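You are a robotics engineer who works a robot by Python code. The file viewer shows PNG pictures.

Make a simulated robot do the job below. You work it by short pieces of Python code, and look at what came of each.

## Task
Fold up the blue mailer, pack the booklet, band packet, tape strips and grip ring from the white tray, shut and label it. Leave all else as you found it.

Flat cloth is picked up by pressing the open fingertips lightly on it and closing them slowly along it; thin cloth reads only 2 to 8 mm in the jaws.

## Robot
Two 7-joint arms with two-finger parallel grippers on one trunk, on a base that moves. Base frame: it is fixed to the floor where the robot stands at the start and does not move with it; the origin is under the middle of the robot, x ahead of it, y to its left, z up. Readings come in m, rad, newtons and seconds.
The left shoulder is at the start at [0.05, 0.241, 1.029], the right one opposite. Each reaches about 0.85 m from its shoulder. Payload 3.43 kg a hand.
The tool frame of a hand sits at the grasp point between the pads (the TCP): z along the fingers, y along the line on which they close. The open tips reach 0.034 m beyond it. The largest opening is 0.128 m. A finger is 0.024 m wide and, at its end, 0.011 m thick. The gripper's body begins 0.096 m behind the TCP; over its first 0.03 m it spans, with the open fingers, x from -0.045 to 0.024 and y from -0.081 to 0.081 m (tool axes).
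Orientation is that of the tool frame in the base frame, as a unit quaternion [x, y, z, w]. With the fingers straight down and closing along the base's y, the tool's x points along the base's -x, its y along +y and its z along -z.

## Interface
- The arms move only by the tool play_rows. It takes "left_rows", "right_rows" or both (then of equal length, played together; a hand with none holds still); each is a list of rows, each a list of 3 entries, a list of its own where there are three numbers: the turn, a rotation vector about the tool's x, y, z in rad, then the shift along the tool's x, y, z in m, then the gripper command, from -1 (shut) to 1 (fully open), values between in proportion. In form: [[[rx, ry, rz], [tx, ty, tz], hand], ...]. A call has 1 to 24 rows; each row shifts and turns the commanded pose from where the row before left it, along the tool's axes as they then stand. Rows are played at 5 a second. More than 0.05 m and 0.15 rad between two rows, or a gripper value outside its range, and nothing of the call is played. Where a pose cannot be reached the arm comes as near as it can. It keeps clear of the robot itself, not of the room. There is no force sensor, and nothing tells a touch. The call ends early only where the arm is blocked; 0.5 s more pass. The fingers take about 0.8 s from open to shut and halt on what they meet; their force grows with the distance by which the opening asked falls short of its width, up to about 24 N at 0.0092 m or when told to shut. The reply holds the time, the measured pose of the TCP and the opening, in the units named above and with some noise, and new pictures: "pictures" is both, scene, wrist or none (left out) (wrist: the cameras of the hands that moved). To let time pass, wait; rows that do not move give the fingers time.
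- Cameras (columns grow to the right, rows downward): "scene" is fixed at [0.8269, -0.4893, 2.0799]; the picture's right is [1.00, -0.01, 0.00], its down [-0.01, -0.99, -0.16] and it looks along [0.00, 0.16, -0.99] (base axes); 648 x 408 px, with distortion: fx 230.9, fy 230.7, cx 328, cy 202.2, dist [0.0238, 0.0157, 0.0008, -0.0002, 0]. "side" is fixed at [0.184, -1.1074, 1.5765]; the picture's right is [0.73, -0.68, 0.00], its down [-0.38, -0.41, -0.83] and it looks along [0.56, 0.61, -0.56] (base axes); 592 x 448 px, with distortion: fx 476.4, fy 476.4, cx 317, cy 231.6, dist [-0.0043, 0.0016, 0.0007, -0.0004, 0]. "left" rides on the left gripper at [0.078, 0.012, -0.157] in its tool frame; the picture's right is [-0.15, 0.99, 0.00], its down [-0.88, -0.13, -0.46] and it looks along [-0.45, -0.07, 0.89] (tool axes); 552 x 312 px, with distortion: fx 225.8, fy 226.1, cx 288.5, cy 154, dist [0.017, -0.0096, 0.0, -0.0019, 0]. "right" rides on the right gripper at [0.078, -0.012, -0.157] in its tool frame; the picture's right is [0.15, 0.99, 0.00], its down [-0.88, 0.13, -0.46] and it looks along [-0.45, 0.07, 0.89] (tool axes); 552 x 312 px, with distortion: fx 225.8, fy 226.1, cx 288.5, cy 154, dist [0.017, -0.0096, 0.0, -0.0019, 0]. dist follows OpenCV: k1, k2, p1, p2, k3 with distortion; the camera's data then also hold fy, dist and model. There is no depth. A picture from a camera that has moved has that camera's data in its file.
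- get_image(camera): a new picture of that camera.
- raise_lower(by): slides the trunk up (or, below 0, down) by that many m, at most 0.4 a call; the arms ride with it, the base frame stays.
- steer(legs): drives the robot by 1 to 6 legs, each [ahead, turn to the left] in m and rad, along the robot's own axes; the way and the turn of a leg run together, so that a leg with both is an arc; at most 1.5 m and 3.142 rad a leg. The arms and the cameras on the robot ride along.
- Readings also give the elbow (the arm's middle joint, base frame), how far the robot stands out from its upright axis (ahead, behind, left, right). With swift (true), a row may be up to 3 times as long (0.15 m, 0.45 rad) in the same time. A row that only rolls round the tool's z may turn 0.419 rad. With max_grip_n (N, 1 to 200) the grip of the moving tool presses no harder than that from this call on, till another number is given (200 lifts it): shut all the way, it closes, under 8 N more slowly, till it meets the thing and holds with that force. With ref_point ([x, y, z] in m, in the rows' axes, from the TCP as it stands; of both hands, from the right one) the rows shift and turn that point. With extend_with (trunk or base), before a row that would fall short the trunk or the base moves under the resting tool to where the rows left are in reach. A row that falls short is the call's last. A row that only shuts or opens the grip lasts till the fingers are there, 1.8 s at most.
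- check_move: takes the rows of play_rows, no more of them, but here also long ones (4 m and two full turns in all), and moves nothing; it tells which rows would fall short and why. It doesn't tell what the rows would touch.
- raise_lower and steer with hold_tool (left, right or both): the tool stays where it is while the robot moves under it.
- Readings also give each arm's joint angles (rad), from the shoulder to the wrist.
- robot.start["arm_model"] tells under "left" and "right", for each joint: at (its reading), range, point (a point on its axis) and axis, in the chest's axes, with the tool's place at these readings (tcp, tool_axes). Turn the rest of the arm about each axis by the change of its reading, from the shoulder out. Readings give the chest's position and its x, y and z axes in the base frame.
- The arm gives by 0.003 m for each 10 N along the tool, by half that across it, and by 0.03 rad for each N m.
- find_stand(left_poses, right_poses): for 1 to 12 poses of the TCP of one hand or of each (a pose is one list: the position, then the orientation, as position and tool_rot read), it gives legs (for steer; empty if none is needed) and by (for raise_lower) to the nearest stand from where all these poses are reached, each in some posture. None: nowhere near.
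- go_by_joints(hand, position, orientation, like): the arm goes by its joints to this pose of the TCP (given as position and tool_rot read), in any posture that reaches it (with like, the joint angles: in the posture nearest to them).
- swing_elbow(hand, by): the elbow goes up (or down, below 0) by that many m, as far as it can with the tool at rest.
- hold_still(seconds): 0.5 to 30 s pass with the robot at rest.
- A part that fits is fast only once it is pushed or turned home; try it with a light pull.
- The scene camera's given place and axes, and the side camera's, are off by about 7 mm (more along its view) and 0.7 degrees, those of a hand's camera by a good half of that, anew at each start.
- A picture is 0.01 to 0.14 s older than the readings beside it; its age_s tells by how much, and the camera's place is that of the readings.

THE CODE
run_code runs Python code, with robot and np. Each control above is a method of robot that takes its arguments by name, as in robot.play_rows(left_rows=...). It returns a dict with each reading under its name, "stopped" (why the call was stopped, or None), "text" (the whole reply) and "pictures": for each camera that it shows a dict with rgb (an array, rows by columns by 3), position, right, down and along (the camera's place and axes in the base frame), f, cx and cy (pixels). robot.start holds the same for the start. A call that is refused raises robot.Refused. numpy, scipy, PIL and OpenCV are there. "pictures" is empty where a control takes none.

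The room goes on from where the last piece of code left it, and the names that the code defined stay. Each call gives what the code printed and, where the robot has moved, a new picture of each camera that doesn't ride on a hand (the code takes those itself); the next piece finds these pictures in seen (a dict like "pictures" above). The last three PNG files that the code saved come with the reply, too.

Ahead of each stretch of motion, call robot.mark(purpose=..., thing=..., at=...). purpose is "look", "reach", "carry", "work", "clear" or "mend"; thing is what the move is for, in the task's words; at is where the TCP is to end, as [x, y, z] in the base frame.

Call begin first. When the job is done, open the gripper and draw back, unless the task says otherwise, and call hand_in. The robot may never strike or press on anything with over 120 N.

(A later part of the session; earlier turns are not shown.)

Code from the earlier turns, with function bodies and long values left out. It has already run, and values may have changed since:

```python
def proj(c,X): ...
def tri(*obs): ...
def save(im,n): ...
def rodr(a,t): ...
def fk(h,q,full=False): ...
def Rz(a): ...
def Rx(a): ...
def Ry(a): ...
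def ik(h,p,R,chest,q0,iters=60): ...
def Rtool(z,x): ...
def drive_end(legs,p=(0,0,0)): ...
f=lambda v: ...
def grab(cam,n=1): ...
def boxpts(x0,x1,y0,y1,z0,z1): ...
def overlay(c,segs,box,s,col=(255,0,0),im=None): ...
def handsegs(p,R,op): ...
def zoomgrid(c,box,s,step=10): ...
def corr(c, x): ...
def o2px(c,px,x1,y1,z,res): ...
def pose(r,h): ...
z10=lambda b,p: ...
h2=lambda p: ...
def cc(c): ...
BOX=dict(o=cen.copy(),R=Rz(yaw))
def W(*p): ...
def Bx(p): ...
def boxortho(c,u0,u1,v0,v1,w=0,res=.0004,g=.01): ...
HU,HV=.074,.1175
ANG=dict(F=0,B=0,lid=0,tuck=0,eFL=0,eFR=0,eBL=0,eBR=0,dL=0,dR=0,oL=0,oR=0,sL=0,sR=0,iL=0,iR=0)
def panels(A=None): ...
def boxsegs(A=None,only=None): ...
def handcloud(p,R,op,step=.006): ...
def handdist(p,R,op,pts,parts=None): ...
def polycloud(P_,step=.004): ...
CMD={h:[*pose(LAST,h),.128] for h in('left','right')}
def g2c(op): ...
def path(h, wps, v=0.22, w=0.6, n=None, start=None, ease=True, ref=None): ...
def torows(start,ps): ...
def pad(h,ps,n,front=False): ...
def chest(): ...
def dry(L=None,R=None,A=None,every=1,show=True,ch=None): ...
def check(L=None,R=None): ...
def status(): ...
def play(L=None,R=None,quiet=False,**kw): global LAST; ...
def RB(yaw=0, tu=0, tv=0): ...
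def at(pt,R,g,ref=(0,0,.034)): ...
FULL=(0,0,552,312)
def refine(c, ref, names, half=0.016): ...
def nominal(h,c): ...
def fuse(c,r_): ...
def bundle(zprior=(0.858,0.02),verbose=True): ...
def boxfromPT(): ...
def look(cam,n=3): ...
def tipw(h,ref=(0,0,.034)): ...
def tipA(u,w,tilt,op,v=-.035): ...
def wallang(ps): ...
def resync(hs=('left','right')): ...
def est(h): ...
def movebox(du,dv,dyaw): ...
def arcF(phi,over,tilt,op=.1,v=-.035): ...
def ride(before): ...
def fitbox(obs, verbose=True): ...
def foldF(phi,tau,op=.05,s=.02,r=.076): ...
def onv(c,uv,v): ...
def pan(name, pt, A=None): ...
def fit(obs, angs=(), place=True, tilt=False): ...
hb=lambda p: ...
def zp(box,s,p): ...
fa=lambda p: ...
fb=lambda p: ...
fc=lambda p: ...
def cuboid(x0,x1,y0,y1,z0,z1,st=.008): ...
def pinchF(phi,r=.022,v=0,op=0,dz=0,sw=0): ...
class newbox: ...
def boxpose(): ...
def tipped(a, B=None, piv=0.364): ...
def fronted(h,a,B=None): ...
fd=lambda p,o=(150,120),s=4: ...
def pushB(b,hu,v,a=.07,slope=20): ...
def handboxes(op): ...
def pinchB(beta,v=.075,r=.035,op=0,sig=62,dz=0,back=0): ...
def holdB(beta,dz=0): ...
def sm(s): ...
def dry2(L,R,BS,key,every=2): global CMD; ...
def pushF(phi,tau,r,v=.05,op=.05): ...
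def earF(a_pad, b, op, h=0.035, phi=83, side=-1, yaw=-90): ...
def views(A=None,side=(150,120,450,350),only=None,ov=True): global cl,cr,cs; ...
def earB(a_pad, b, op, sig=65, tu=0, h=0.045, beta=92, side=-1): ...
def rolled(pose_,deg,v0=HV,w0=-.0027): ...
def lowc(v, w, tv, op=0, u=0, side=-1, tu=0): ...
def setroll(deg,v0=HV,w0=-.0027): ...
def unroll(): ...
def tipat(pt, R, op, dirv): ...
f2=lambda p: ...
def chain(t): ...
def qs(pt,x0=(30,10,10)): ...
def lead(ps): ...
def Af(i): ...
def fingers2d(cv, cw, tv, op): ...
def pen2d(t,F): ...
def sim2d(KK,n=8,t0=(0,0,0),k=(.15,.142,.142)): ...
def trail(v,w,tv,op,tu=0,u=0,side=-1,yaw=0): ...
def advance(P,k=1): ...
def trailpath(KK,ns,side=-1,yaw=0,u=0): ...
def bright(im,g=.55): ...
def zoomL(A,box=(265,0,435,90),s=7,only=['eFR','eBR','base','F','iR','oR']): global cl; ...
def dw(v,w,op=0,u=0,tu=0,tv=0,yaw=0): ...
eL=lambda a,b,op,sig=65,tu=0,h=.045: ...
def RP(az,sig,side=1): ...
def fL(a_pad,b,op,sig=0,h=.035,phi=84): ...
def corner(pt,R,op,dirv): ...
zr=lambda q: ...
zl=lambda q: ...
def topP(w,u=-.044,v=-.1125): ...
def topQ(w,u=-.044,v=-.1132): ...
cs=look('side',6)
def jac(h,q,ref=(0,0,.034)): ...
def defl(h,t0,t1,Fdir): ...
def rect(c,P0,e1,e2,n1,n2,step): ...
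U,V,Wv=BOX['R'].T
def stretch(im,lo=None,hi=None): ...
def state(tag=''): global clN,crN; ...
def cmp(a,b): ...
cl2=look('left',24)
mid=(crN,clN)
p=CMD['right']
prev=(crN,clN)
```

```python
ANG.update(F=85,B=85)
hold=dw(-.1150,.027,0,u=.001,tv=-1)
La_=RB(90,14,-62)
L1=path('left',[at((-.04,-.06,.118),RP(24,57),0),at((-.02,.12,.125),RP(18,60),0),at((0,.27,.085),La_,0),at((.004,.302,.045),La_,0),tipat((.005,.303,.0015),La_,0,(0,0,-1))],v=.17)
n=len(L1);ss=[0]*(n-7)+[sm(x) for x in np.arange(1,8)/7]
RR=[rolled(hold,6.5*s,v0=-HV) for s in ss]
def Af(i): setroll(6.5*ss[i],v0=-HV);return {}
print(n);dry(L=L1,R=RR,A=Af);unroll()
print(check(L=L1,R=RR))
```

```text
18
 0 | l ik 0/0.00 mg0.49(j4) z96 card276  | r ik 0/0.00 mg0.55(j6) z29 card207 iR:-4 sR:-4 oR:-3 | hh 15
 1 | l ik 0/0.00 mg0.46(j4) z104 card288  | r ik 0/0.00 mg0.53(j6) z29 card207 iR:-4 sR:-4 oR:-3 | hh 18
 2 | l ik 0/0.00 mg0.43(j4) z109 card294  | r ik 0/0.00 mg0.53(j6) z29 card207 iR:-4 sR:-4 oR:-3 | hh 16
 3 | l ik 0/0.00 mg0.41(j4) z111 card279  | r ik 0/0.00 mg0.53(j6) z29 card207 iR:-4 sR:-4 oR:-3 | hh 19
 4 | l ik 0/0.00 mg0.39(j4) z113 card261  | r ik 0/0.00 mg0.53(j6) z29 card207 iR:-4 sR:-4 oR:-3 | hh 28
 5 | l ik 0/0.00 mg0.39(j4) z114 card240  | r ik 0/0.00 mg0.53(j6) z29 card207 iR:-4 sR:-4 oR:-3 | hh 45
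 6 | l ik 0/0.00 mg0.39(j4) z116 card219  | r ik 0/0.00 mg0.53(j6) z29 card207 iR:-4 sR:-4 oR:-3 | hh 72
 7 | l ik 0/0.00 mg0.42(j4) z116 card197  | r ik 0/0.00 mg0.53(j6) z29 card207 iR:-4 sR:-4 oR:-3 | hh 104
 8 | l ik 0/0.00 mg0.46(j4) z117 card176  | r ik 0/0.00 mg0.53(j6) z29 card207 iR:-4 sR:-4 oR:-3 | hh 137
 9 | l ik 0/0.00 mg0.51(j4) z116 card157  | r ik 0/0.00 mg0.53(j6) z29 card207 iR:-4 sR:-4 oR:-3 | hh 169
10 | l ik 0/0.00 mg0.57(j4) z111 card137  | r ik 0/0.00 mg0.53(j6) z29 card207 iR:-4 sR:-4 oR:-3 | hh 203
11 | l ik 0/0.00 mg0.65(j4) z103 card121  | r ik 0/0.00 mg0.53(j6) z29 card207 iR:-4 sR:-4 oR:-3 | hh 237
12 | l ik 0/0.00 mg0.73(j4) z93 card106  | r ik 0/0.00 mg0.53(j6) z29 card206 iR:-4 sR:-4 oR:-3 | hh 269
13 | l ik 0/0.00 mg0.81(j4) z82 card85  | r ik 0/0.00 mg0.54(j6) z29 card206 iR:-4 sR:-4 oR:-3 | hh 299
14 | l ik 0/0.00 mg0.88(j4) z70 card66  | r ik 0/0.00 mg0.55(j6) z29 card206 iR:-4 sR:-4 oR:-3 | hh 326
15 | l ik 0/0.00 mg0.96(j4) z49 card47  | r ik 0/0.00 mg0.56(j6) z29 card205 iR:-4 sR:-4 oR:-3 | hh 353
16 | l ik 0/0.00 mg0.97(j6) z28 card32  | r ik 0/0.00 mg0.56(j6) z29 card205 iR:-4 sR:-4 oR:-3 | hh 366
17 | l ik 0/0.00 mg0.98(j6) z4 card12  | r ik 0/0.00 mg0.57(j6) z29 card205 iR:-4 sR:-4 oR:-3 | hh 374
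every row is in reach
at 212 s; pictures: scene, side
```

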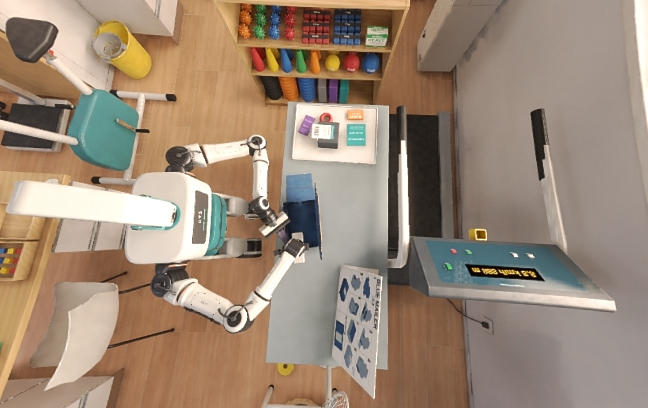

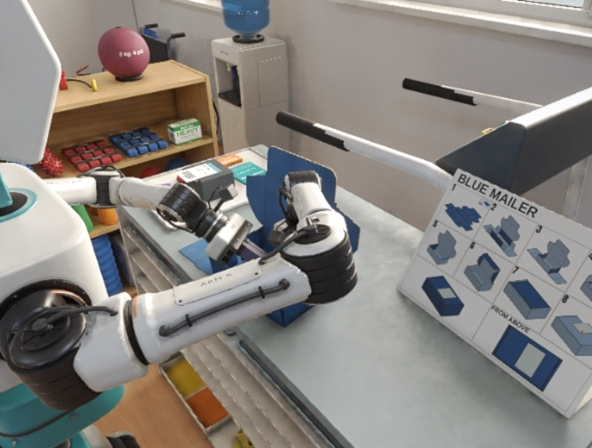

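```python
La_=RB(90,14,-57)
L1=path('left',[at((-.04,-.06,.118),RP(24,57),0),at((-.02,.12,.125),RP(18,60),0),at((0,.27,.085),La_,0),at((.004,.300,.045),La_,0),tipat((.005,.300,.003),La_,0,(0,0,-1))],v=.17)
robot.mark(purpose='reach',thing='blue mailer, left side wall',at=list(L1[-1][0]))
play(L=L1[:8],R=[hold],max_grip_n=13)
views(side=(150,120,450,350))
cl=look('left',10);uv=proj(cl,[W(0,-.11,0)])[0].astype(int);print(uv)
save(stretch(overlay(cl,[],(uv[0]-70,max(0,uv[1]-60),uv[0]+70,uv[1]+30),9),15,130),'c.png')
```

```text
t 214.1
  left uvw [-33.6415 116.8768 144.2   ] err(box,mm) [-0.3  0.6  2.4] rot [-0.003 -0.001  0.   ] open 0.0
  right uvw [  -0.5205 -116.0964   60.4   ] err(box,mm) [-1.5 -1.7 -0.6] rot [ 0.005 -0.001  0.001] open 0.0091
[312  90]
at 214 s; pictures: scene, side, a.png, b.png, c.png
```

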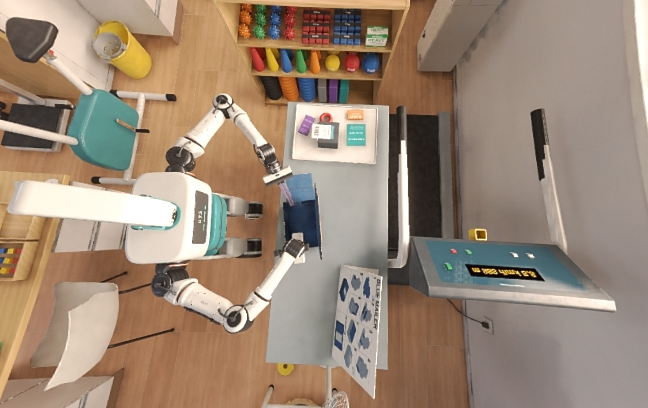

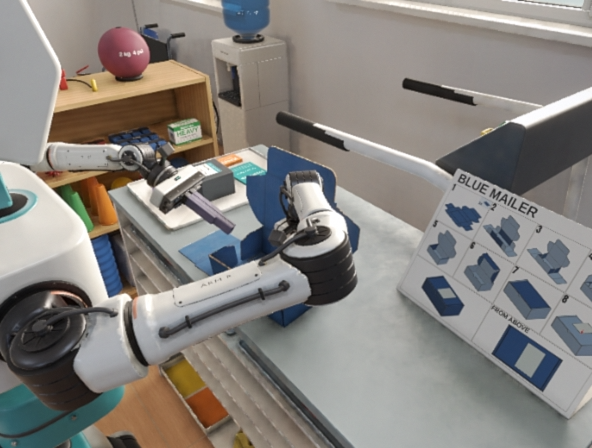

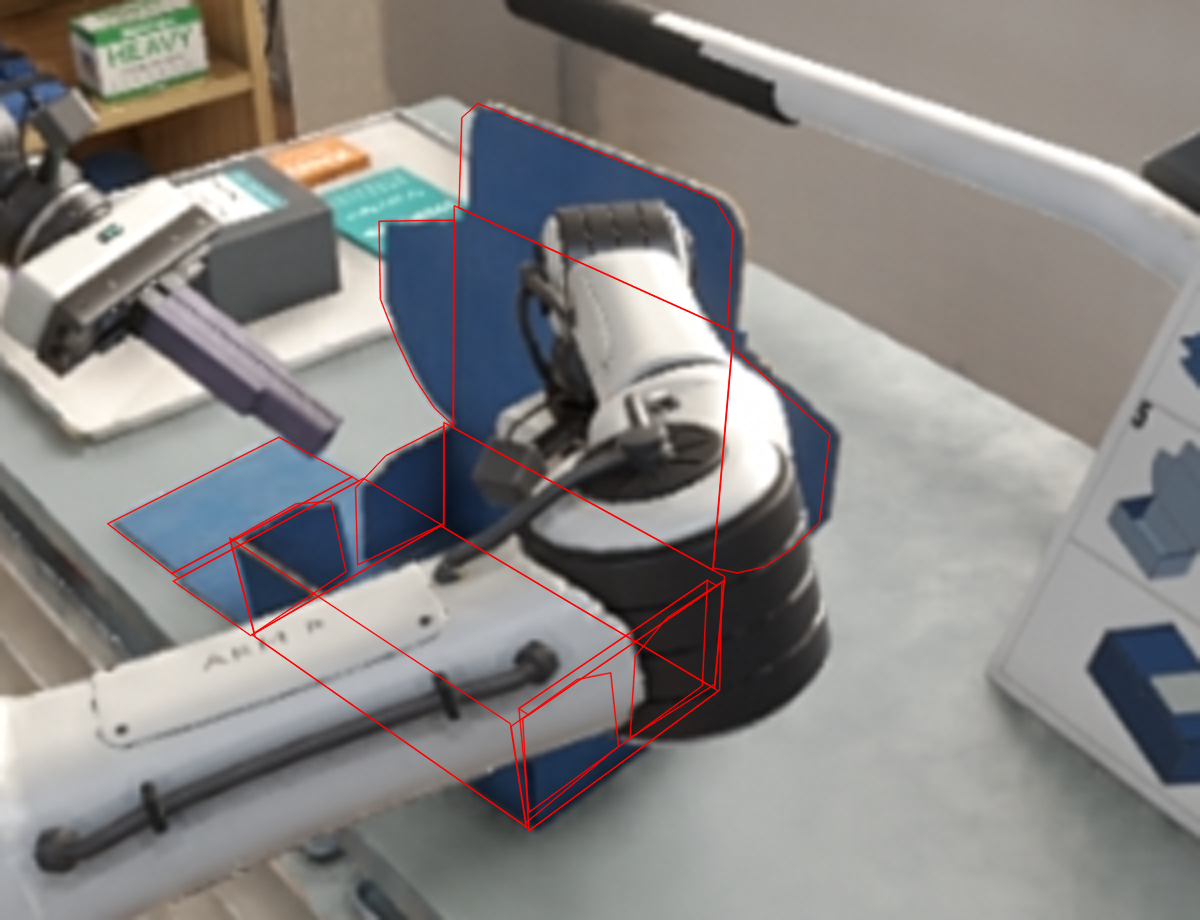

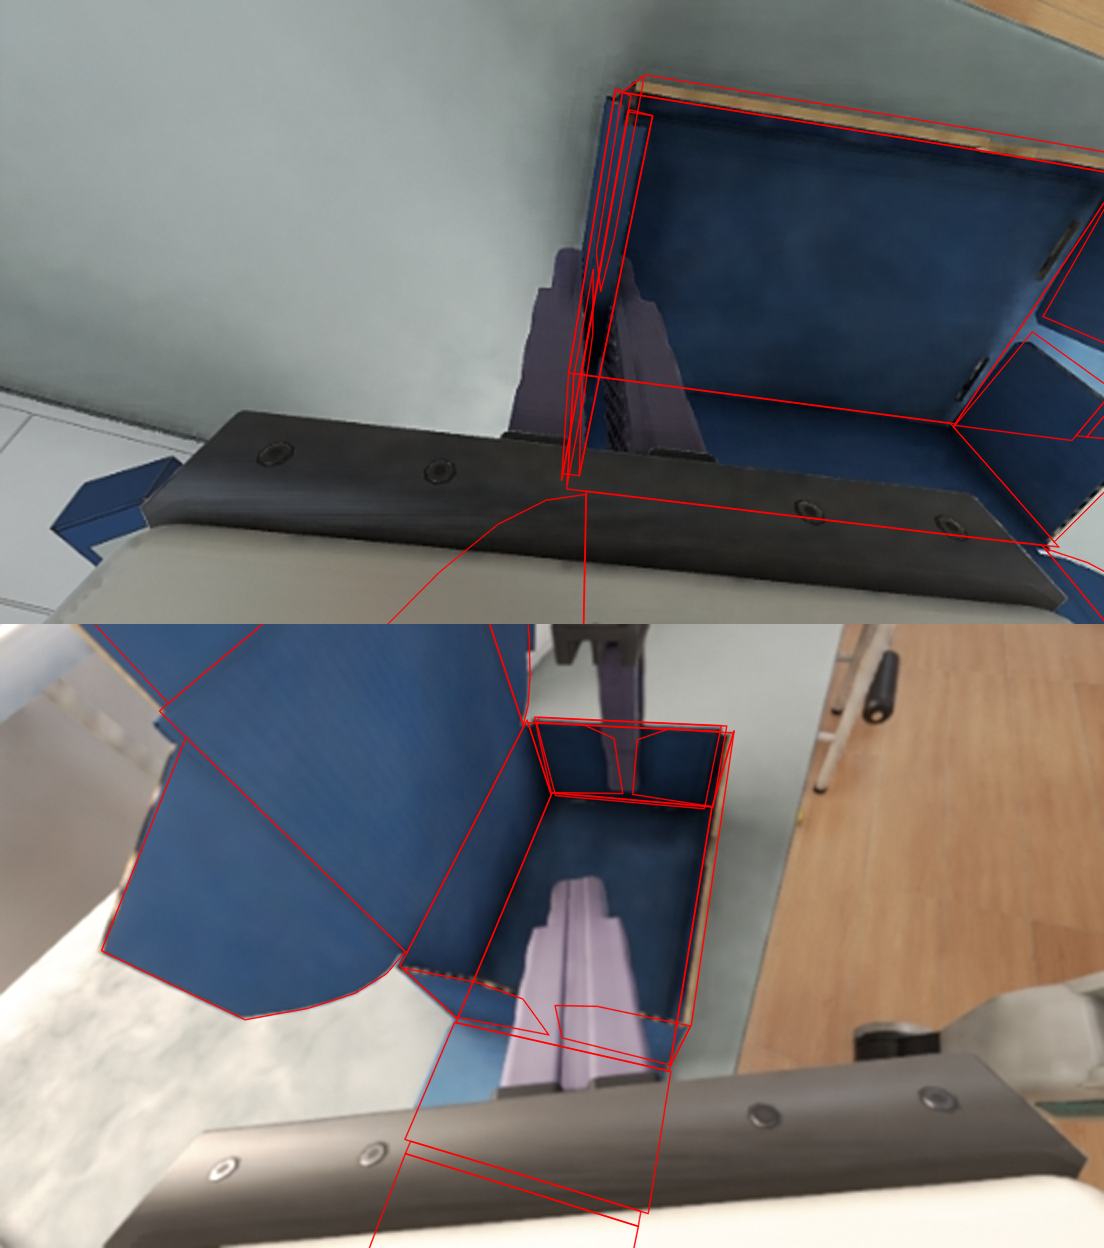

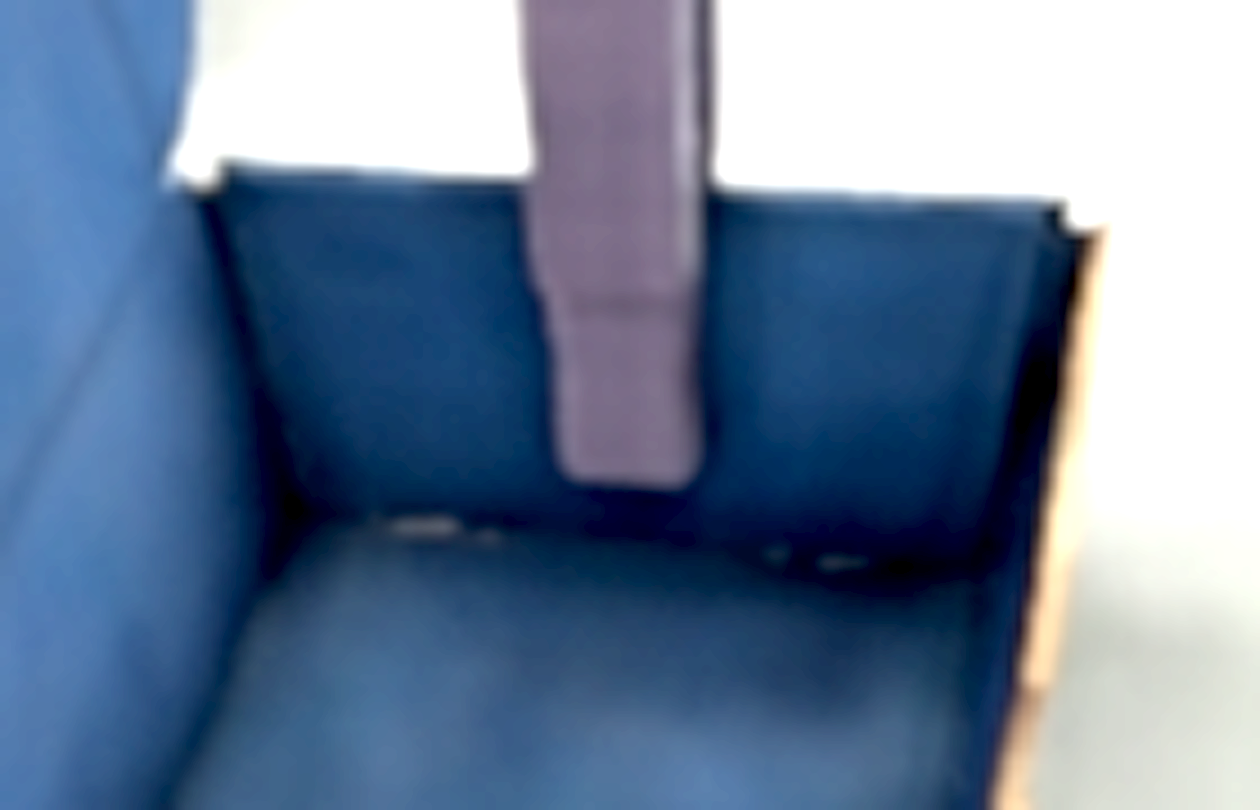

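```python
L2=L1[8:]+[L1[-1]];n=len(L2);ss=[0]*(n-8)+[sm(x) for x in np.arange(1,8)/7]+[1]
RR=[rolled(hold,7*s,v0=-HV-.003) for s in ss]
def Af(i): setroll(7*ss[i],v0=-HV);return {}
dry(L=L2,A=Af,every=2);unroll()
play(L=L2,R=RR)
setroll(7,v0=-HV);views(side=(120,120,420,350));unroll()
```

```text
0 | l ik 0/0.00 mg0.48(j4) z117 card168  | hh 151
 2 | l ik 0/0.00 mg0.61(j4) z107 card132  | hh 222
 4 | l ik 0/0.00 mg0.76(j4) z86 card100  | hh 284
 6 | l ik 0/0.00 mg0.90(j4) z53 card59  | hh 332
 8 | l ik 0/0.00 mg0.97(j4) z5 card19  | hh 349
 9 | l ik 0/0.00 mg0.97(j4) z5 card19  | hh 349
t 216.7
  left uvw [ -5.5126 322.5077  34.2   ] err(box,mm) [-2.3 -0.8  1.8] rot [0.002 0.    0.002] open 0.0
  right uvw [   1.685 -123.015   62.1  ] err(box,mm) [ 0.7 -0.8  0.8] rot [-0.005 -0.001  0.005] open 0.009
at 217 s; pictures: scene, side, a.png, b.png
```

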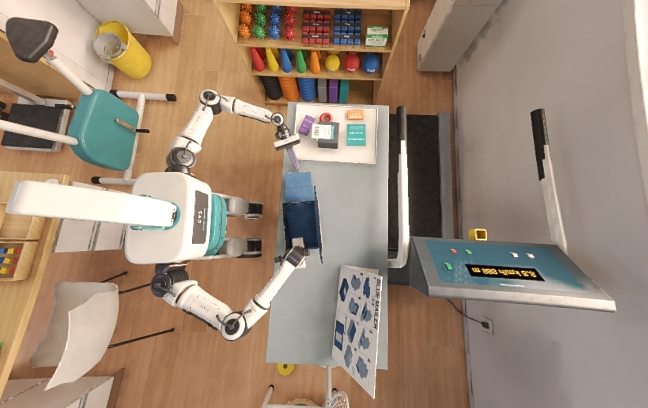

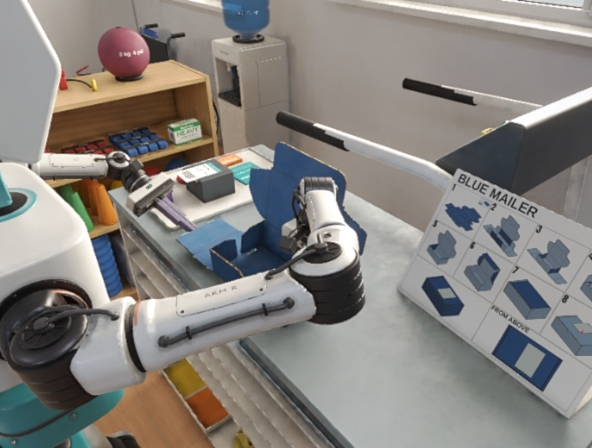

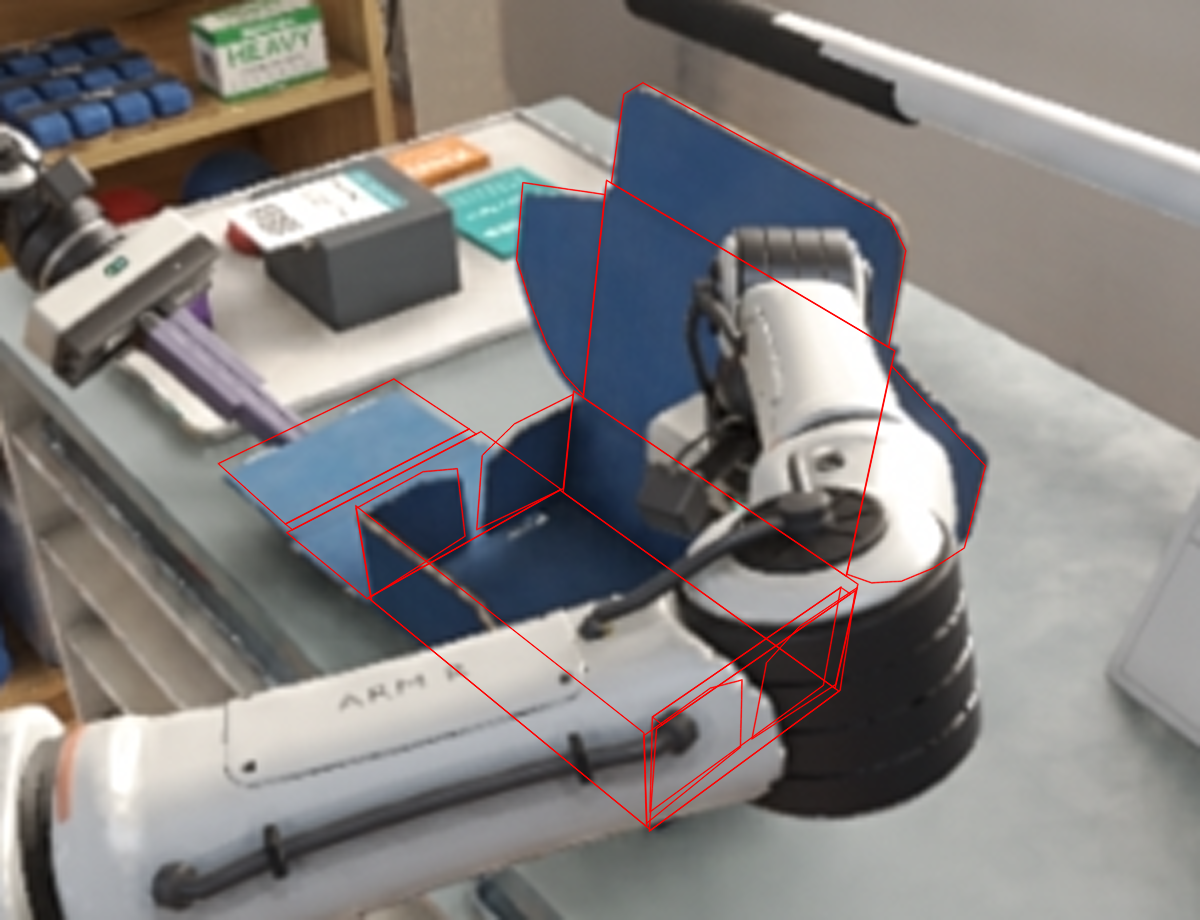

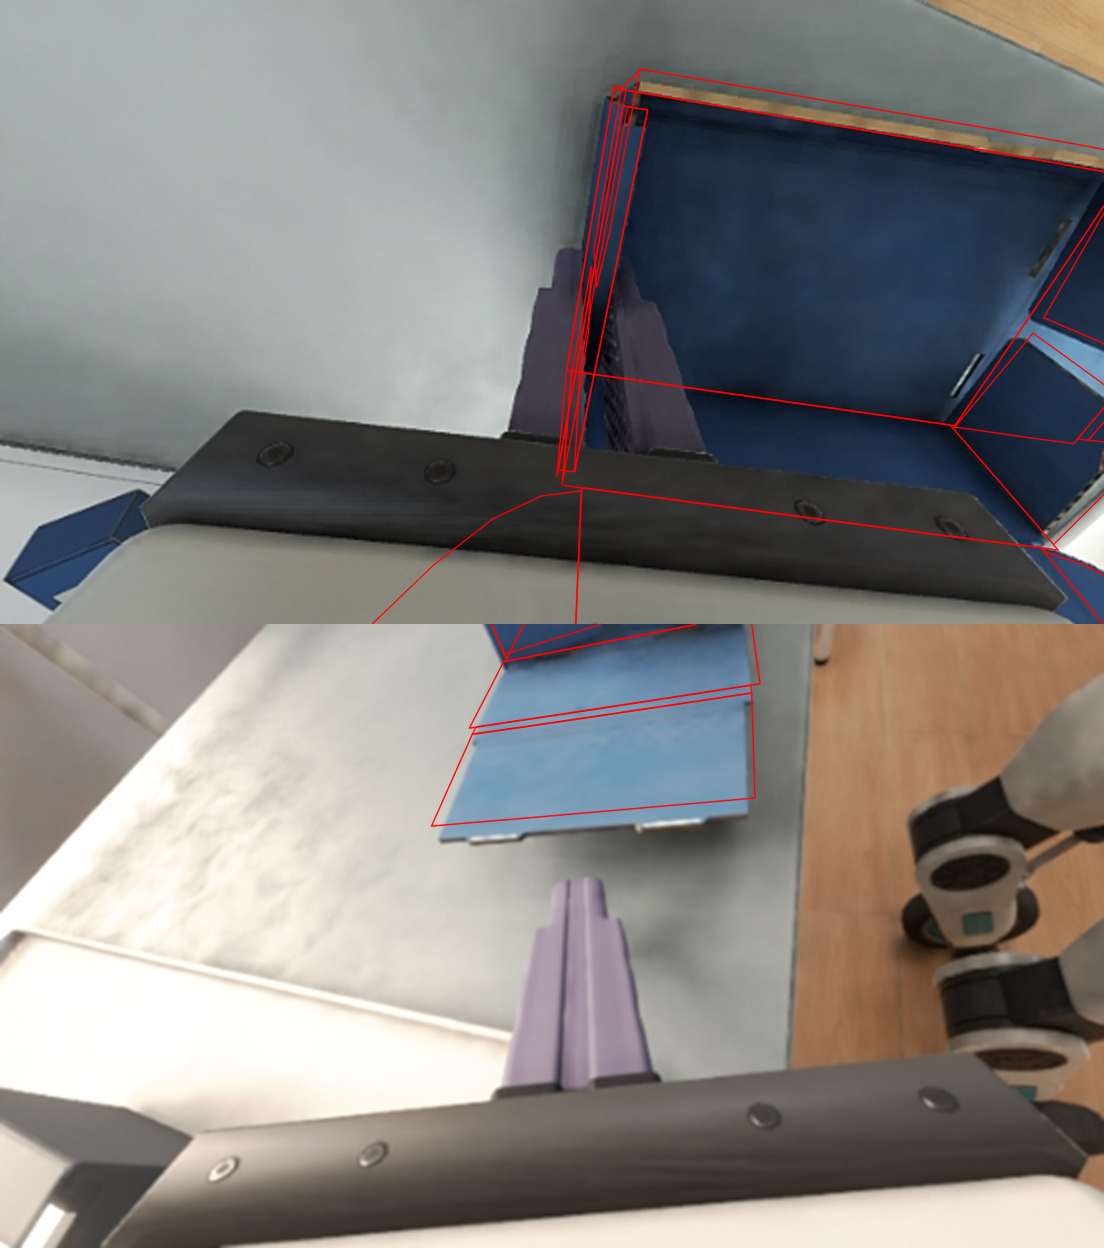

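```python
X,e=tri((cs,zp((120,120),4,(222,478))),(cl,hb((748,814))));print(Bx(X)*1e3,e,tipw('left',(.012,0,.034)))
dv=-.002
K=[tipat((.003,.258+dv,.024),La_,0,(0,-.1,1)),tipat((.002,.238+dv,.050),RB(74,14,-57),0,(0,-.5,.85)),tipat((.002,.199+dv,.076),RB(46,13,-56),0,(0,-.9,.4)),
   tipat((.002,.163+dv,.087),RB(18,10,-54),0,(0,-1,0)),trail(.144+dv,.077,53,.004,7,u=.002,side=1)]
S1=path('left',K,v=.09,w=.55);print(len(S1))
ss=[1,1,1]+[1-sm(x) for x in np.arange(1,6)/5]
RR=[rolled(hold,7*s,v0=-HV-.003) for s in ss]
txt=check(L=S1,R=RR);print(txt)
if Bx(X)[2]>.030 and 'every row' in txt:
    robot.mark(purpose='work',thing='blue mailer, raise left side wall',at=list(S1[-1][0]))
    play(L=S1,R=RR)
    views({'oL':77,'sL':12,'iL':6},side=(120,120,420,350))
```

```text
[-67.1536 270.1258  37.2797] [0.0006806728478263892, 0.0006806728478261689] [  2.7738 288.3345  26.2296]
19
every row is in reach
t 221.1
  left uvw [ -2.4886 167.7553 101.6   ] err(box,mm) [-0.3  0.   2.7] rot [-0.002  0.004  0.004] open 0.0042
  right uvw [   1.0174 -115.7291   59.8   ] err(box,mm) [ 0.  -1.3 -1.2] rot [ 0.005 -0.001  0.003] open 0.0091
at 221 s; pictures: scene, side, a.png, b.png
```

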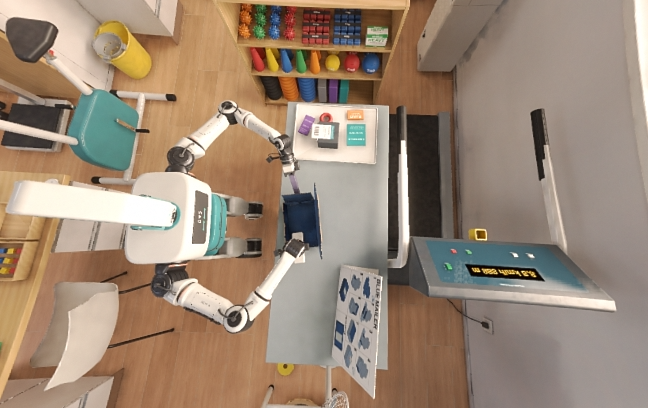

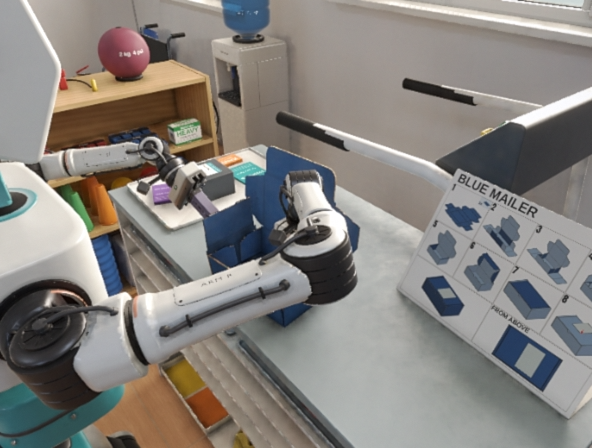

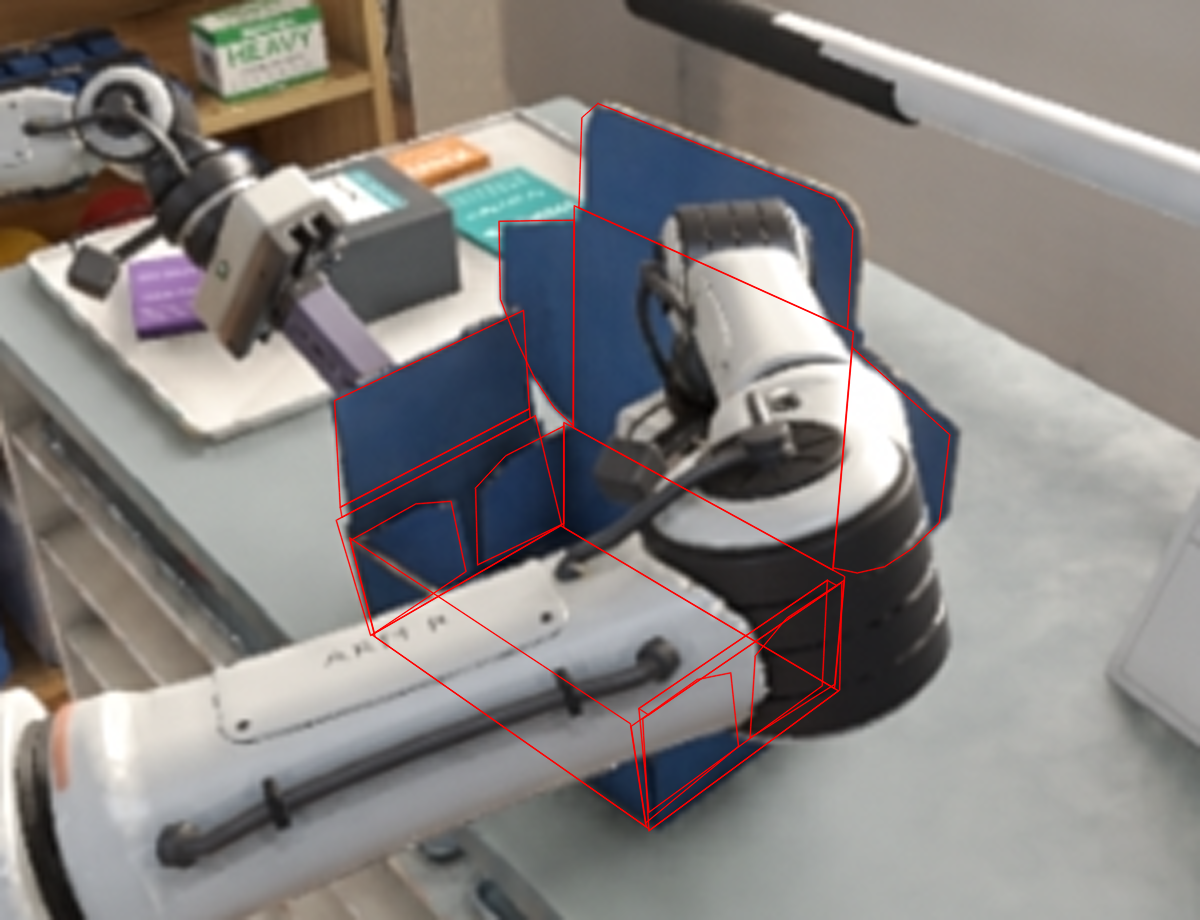

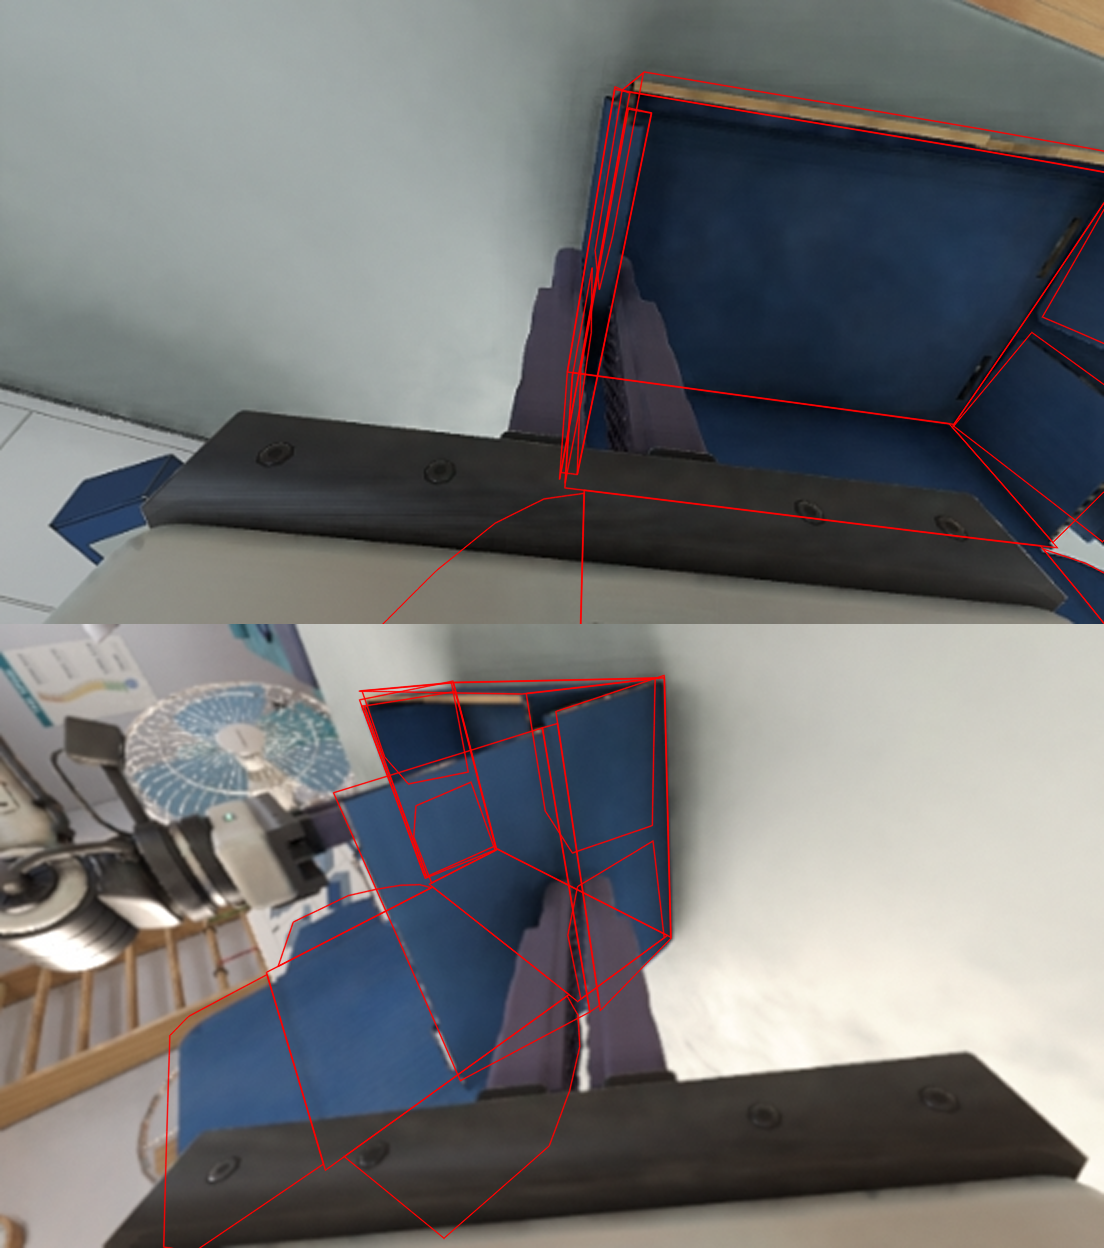

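```python
BOX['o']=BOX['o']+.0018*U-.0018*V;B0={k:v.copy() for k,v in BOX.items()}
KK=[(.1438,.077,53,.004,7),(.134,.072,55,.017,5),(.1245,.068,56,.031,3),(.1232,.067,44,.044,2),(.1228,.067,33,.044,1)]
S2=advance(trailpath(KK,[3,3,3,2],side=1));print([round(float(p[2]),4) for p in S2]);print(check(L=S2))
robot.mark(purpose='work',thing='blue mailer, roll left inner wall over',at=list(S2[-1][0]))
play(L=S2,max_grip_n=200)
A={'oL':87,'sL':42,'iL':34}
views(A,side=(120,120,420,350))
cr=look('right',6);im=bright(overlay(cr,[],(440,60,552,290),4),.5);save(np.hstack([im,overlay(cr,boxsegs(A),(440,60,552,290),4,im=im.copy())]),'c.png')
```

```text
[0.0127, 0.017, 0.0217, 0.0263, 0.031, 0.0353, 0.0397, 0.044, 0.044, 0.044, 0.044]
every row is in reach
t 223.7
  left uvw [ -1.0081 123.2933 111.    ] err(box,mm) [-0.4  0.4  3.5] rot [ 0.001  0.001 -0.001] open 0.0446
  right uvw [  -0.5584 -115.9563   60.2   ] err(box,mm) [ 0.2 -3.3 -0.8] rot [0.003 0.001 0.001] open 0.0091
at 224 s; pictures: scene, side, a.png, b.png, c.png
```

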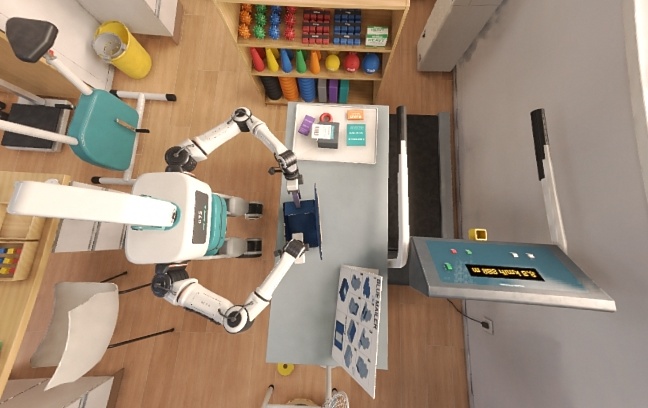

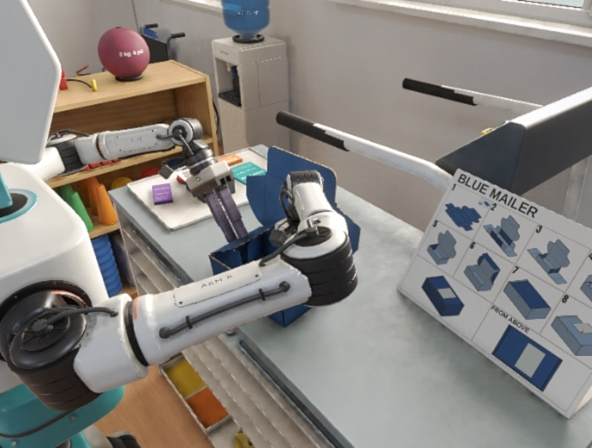

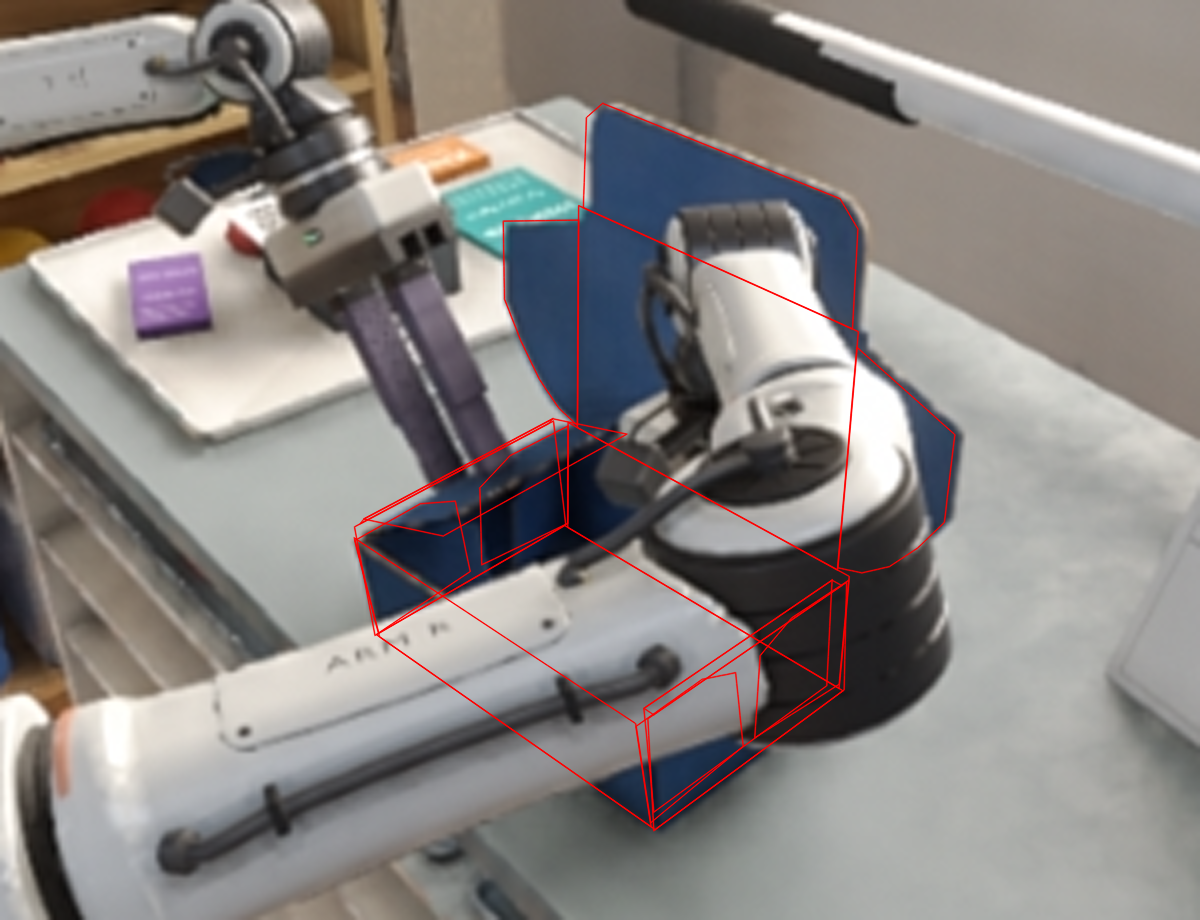

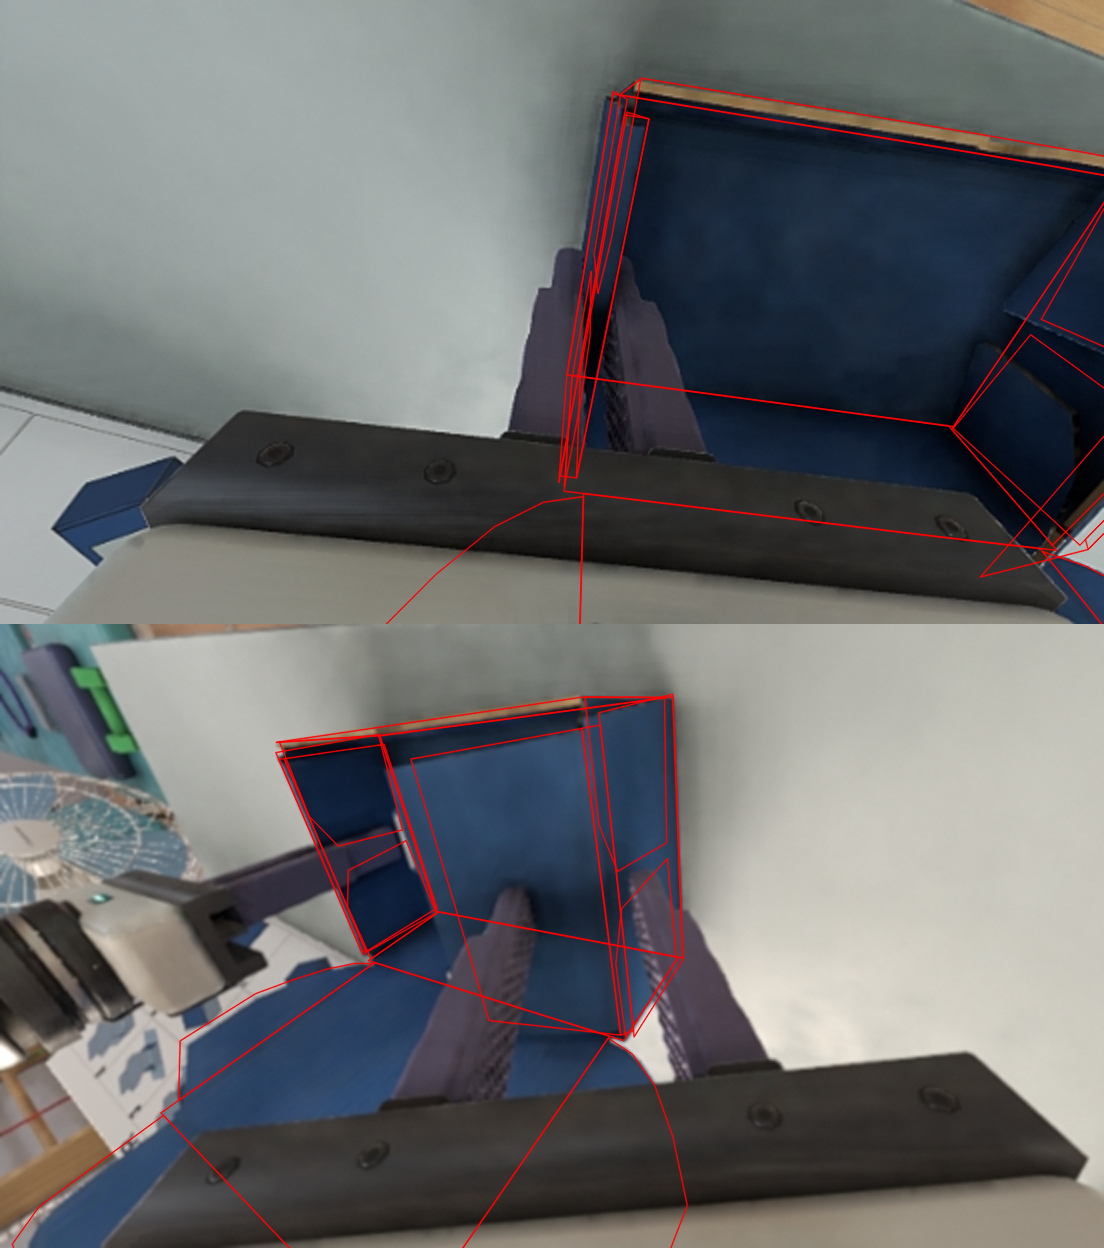

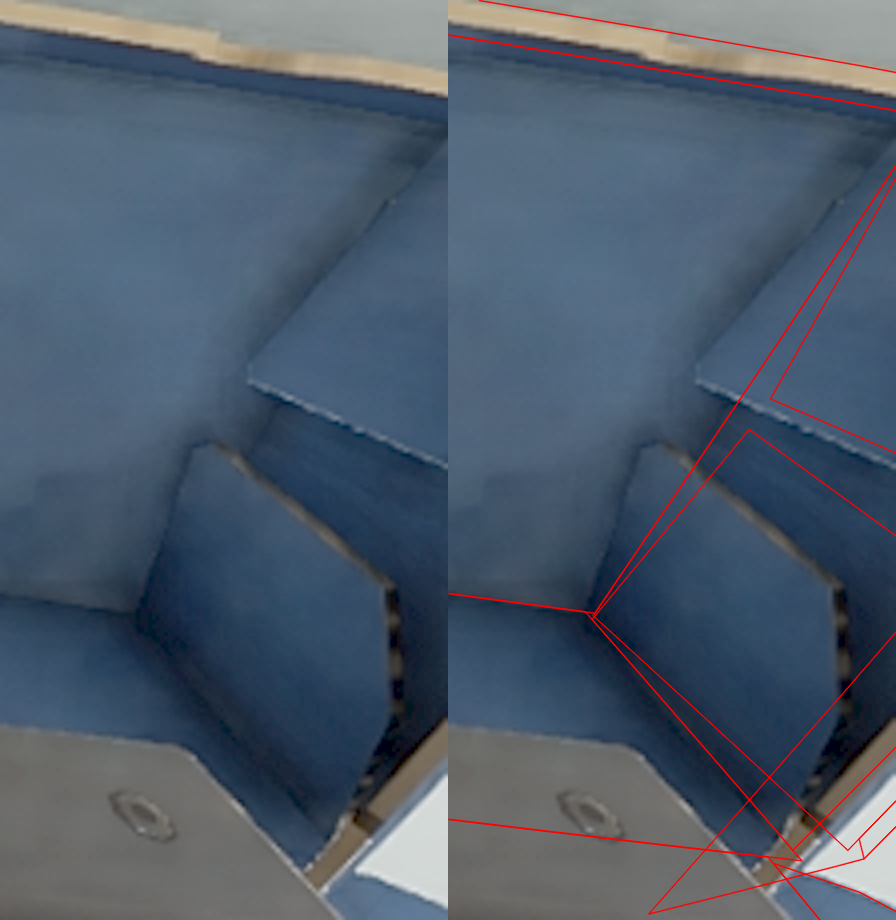

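```python
rows=[(.1245,.067,31,.040,1),(.1250,.067,28,.036,0),(.1245,.067,24,.036,0),(.1240,.067,20,.036,0)]
S=[trail(*x,side=1) for x in rows]
play(L=S)
A={'oL':88,'sL':46,'iL':40}
def earview(A):
    global cr,cl
    cr=look('right',6);im=bright(overlay(cr,[],(440,60,552,290),4),.5);save(np.hstack([im,overlay(cr,boxsegs(A),(440,60,552,290),4,im=im.copy())]),'a.png')
    cl=look('left',4);save(np.vstack([bright(overlay(cl,[],FULL,2),.6),overlay(cl,boxsegs(A),FULL,2,im=bright(overlay(cl,[],FULL,2),.6))]),'b.png')
earview(A)
```

```text
t 225.1
  left uvw [ -0.9458 118.2688 108.8   ] err(box,mm) [-0.9 -0.4  3.7] rot [-0.003  0.002 -0.004] open 0.036
  right uvw [  -0.3318 -113.3662   60.4   ] err(box,mm) [ 0.5 -0.8 -0.6] rot [0.005 0.003 0.001] open 0.0091
at 225 s; pictures: scene, side, a.png, b.png
```

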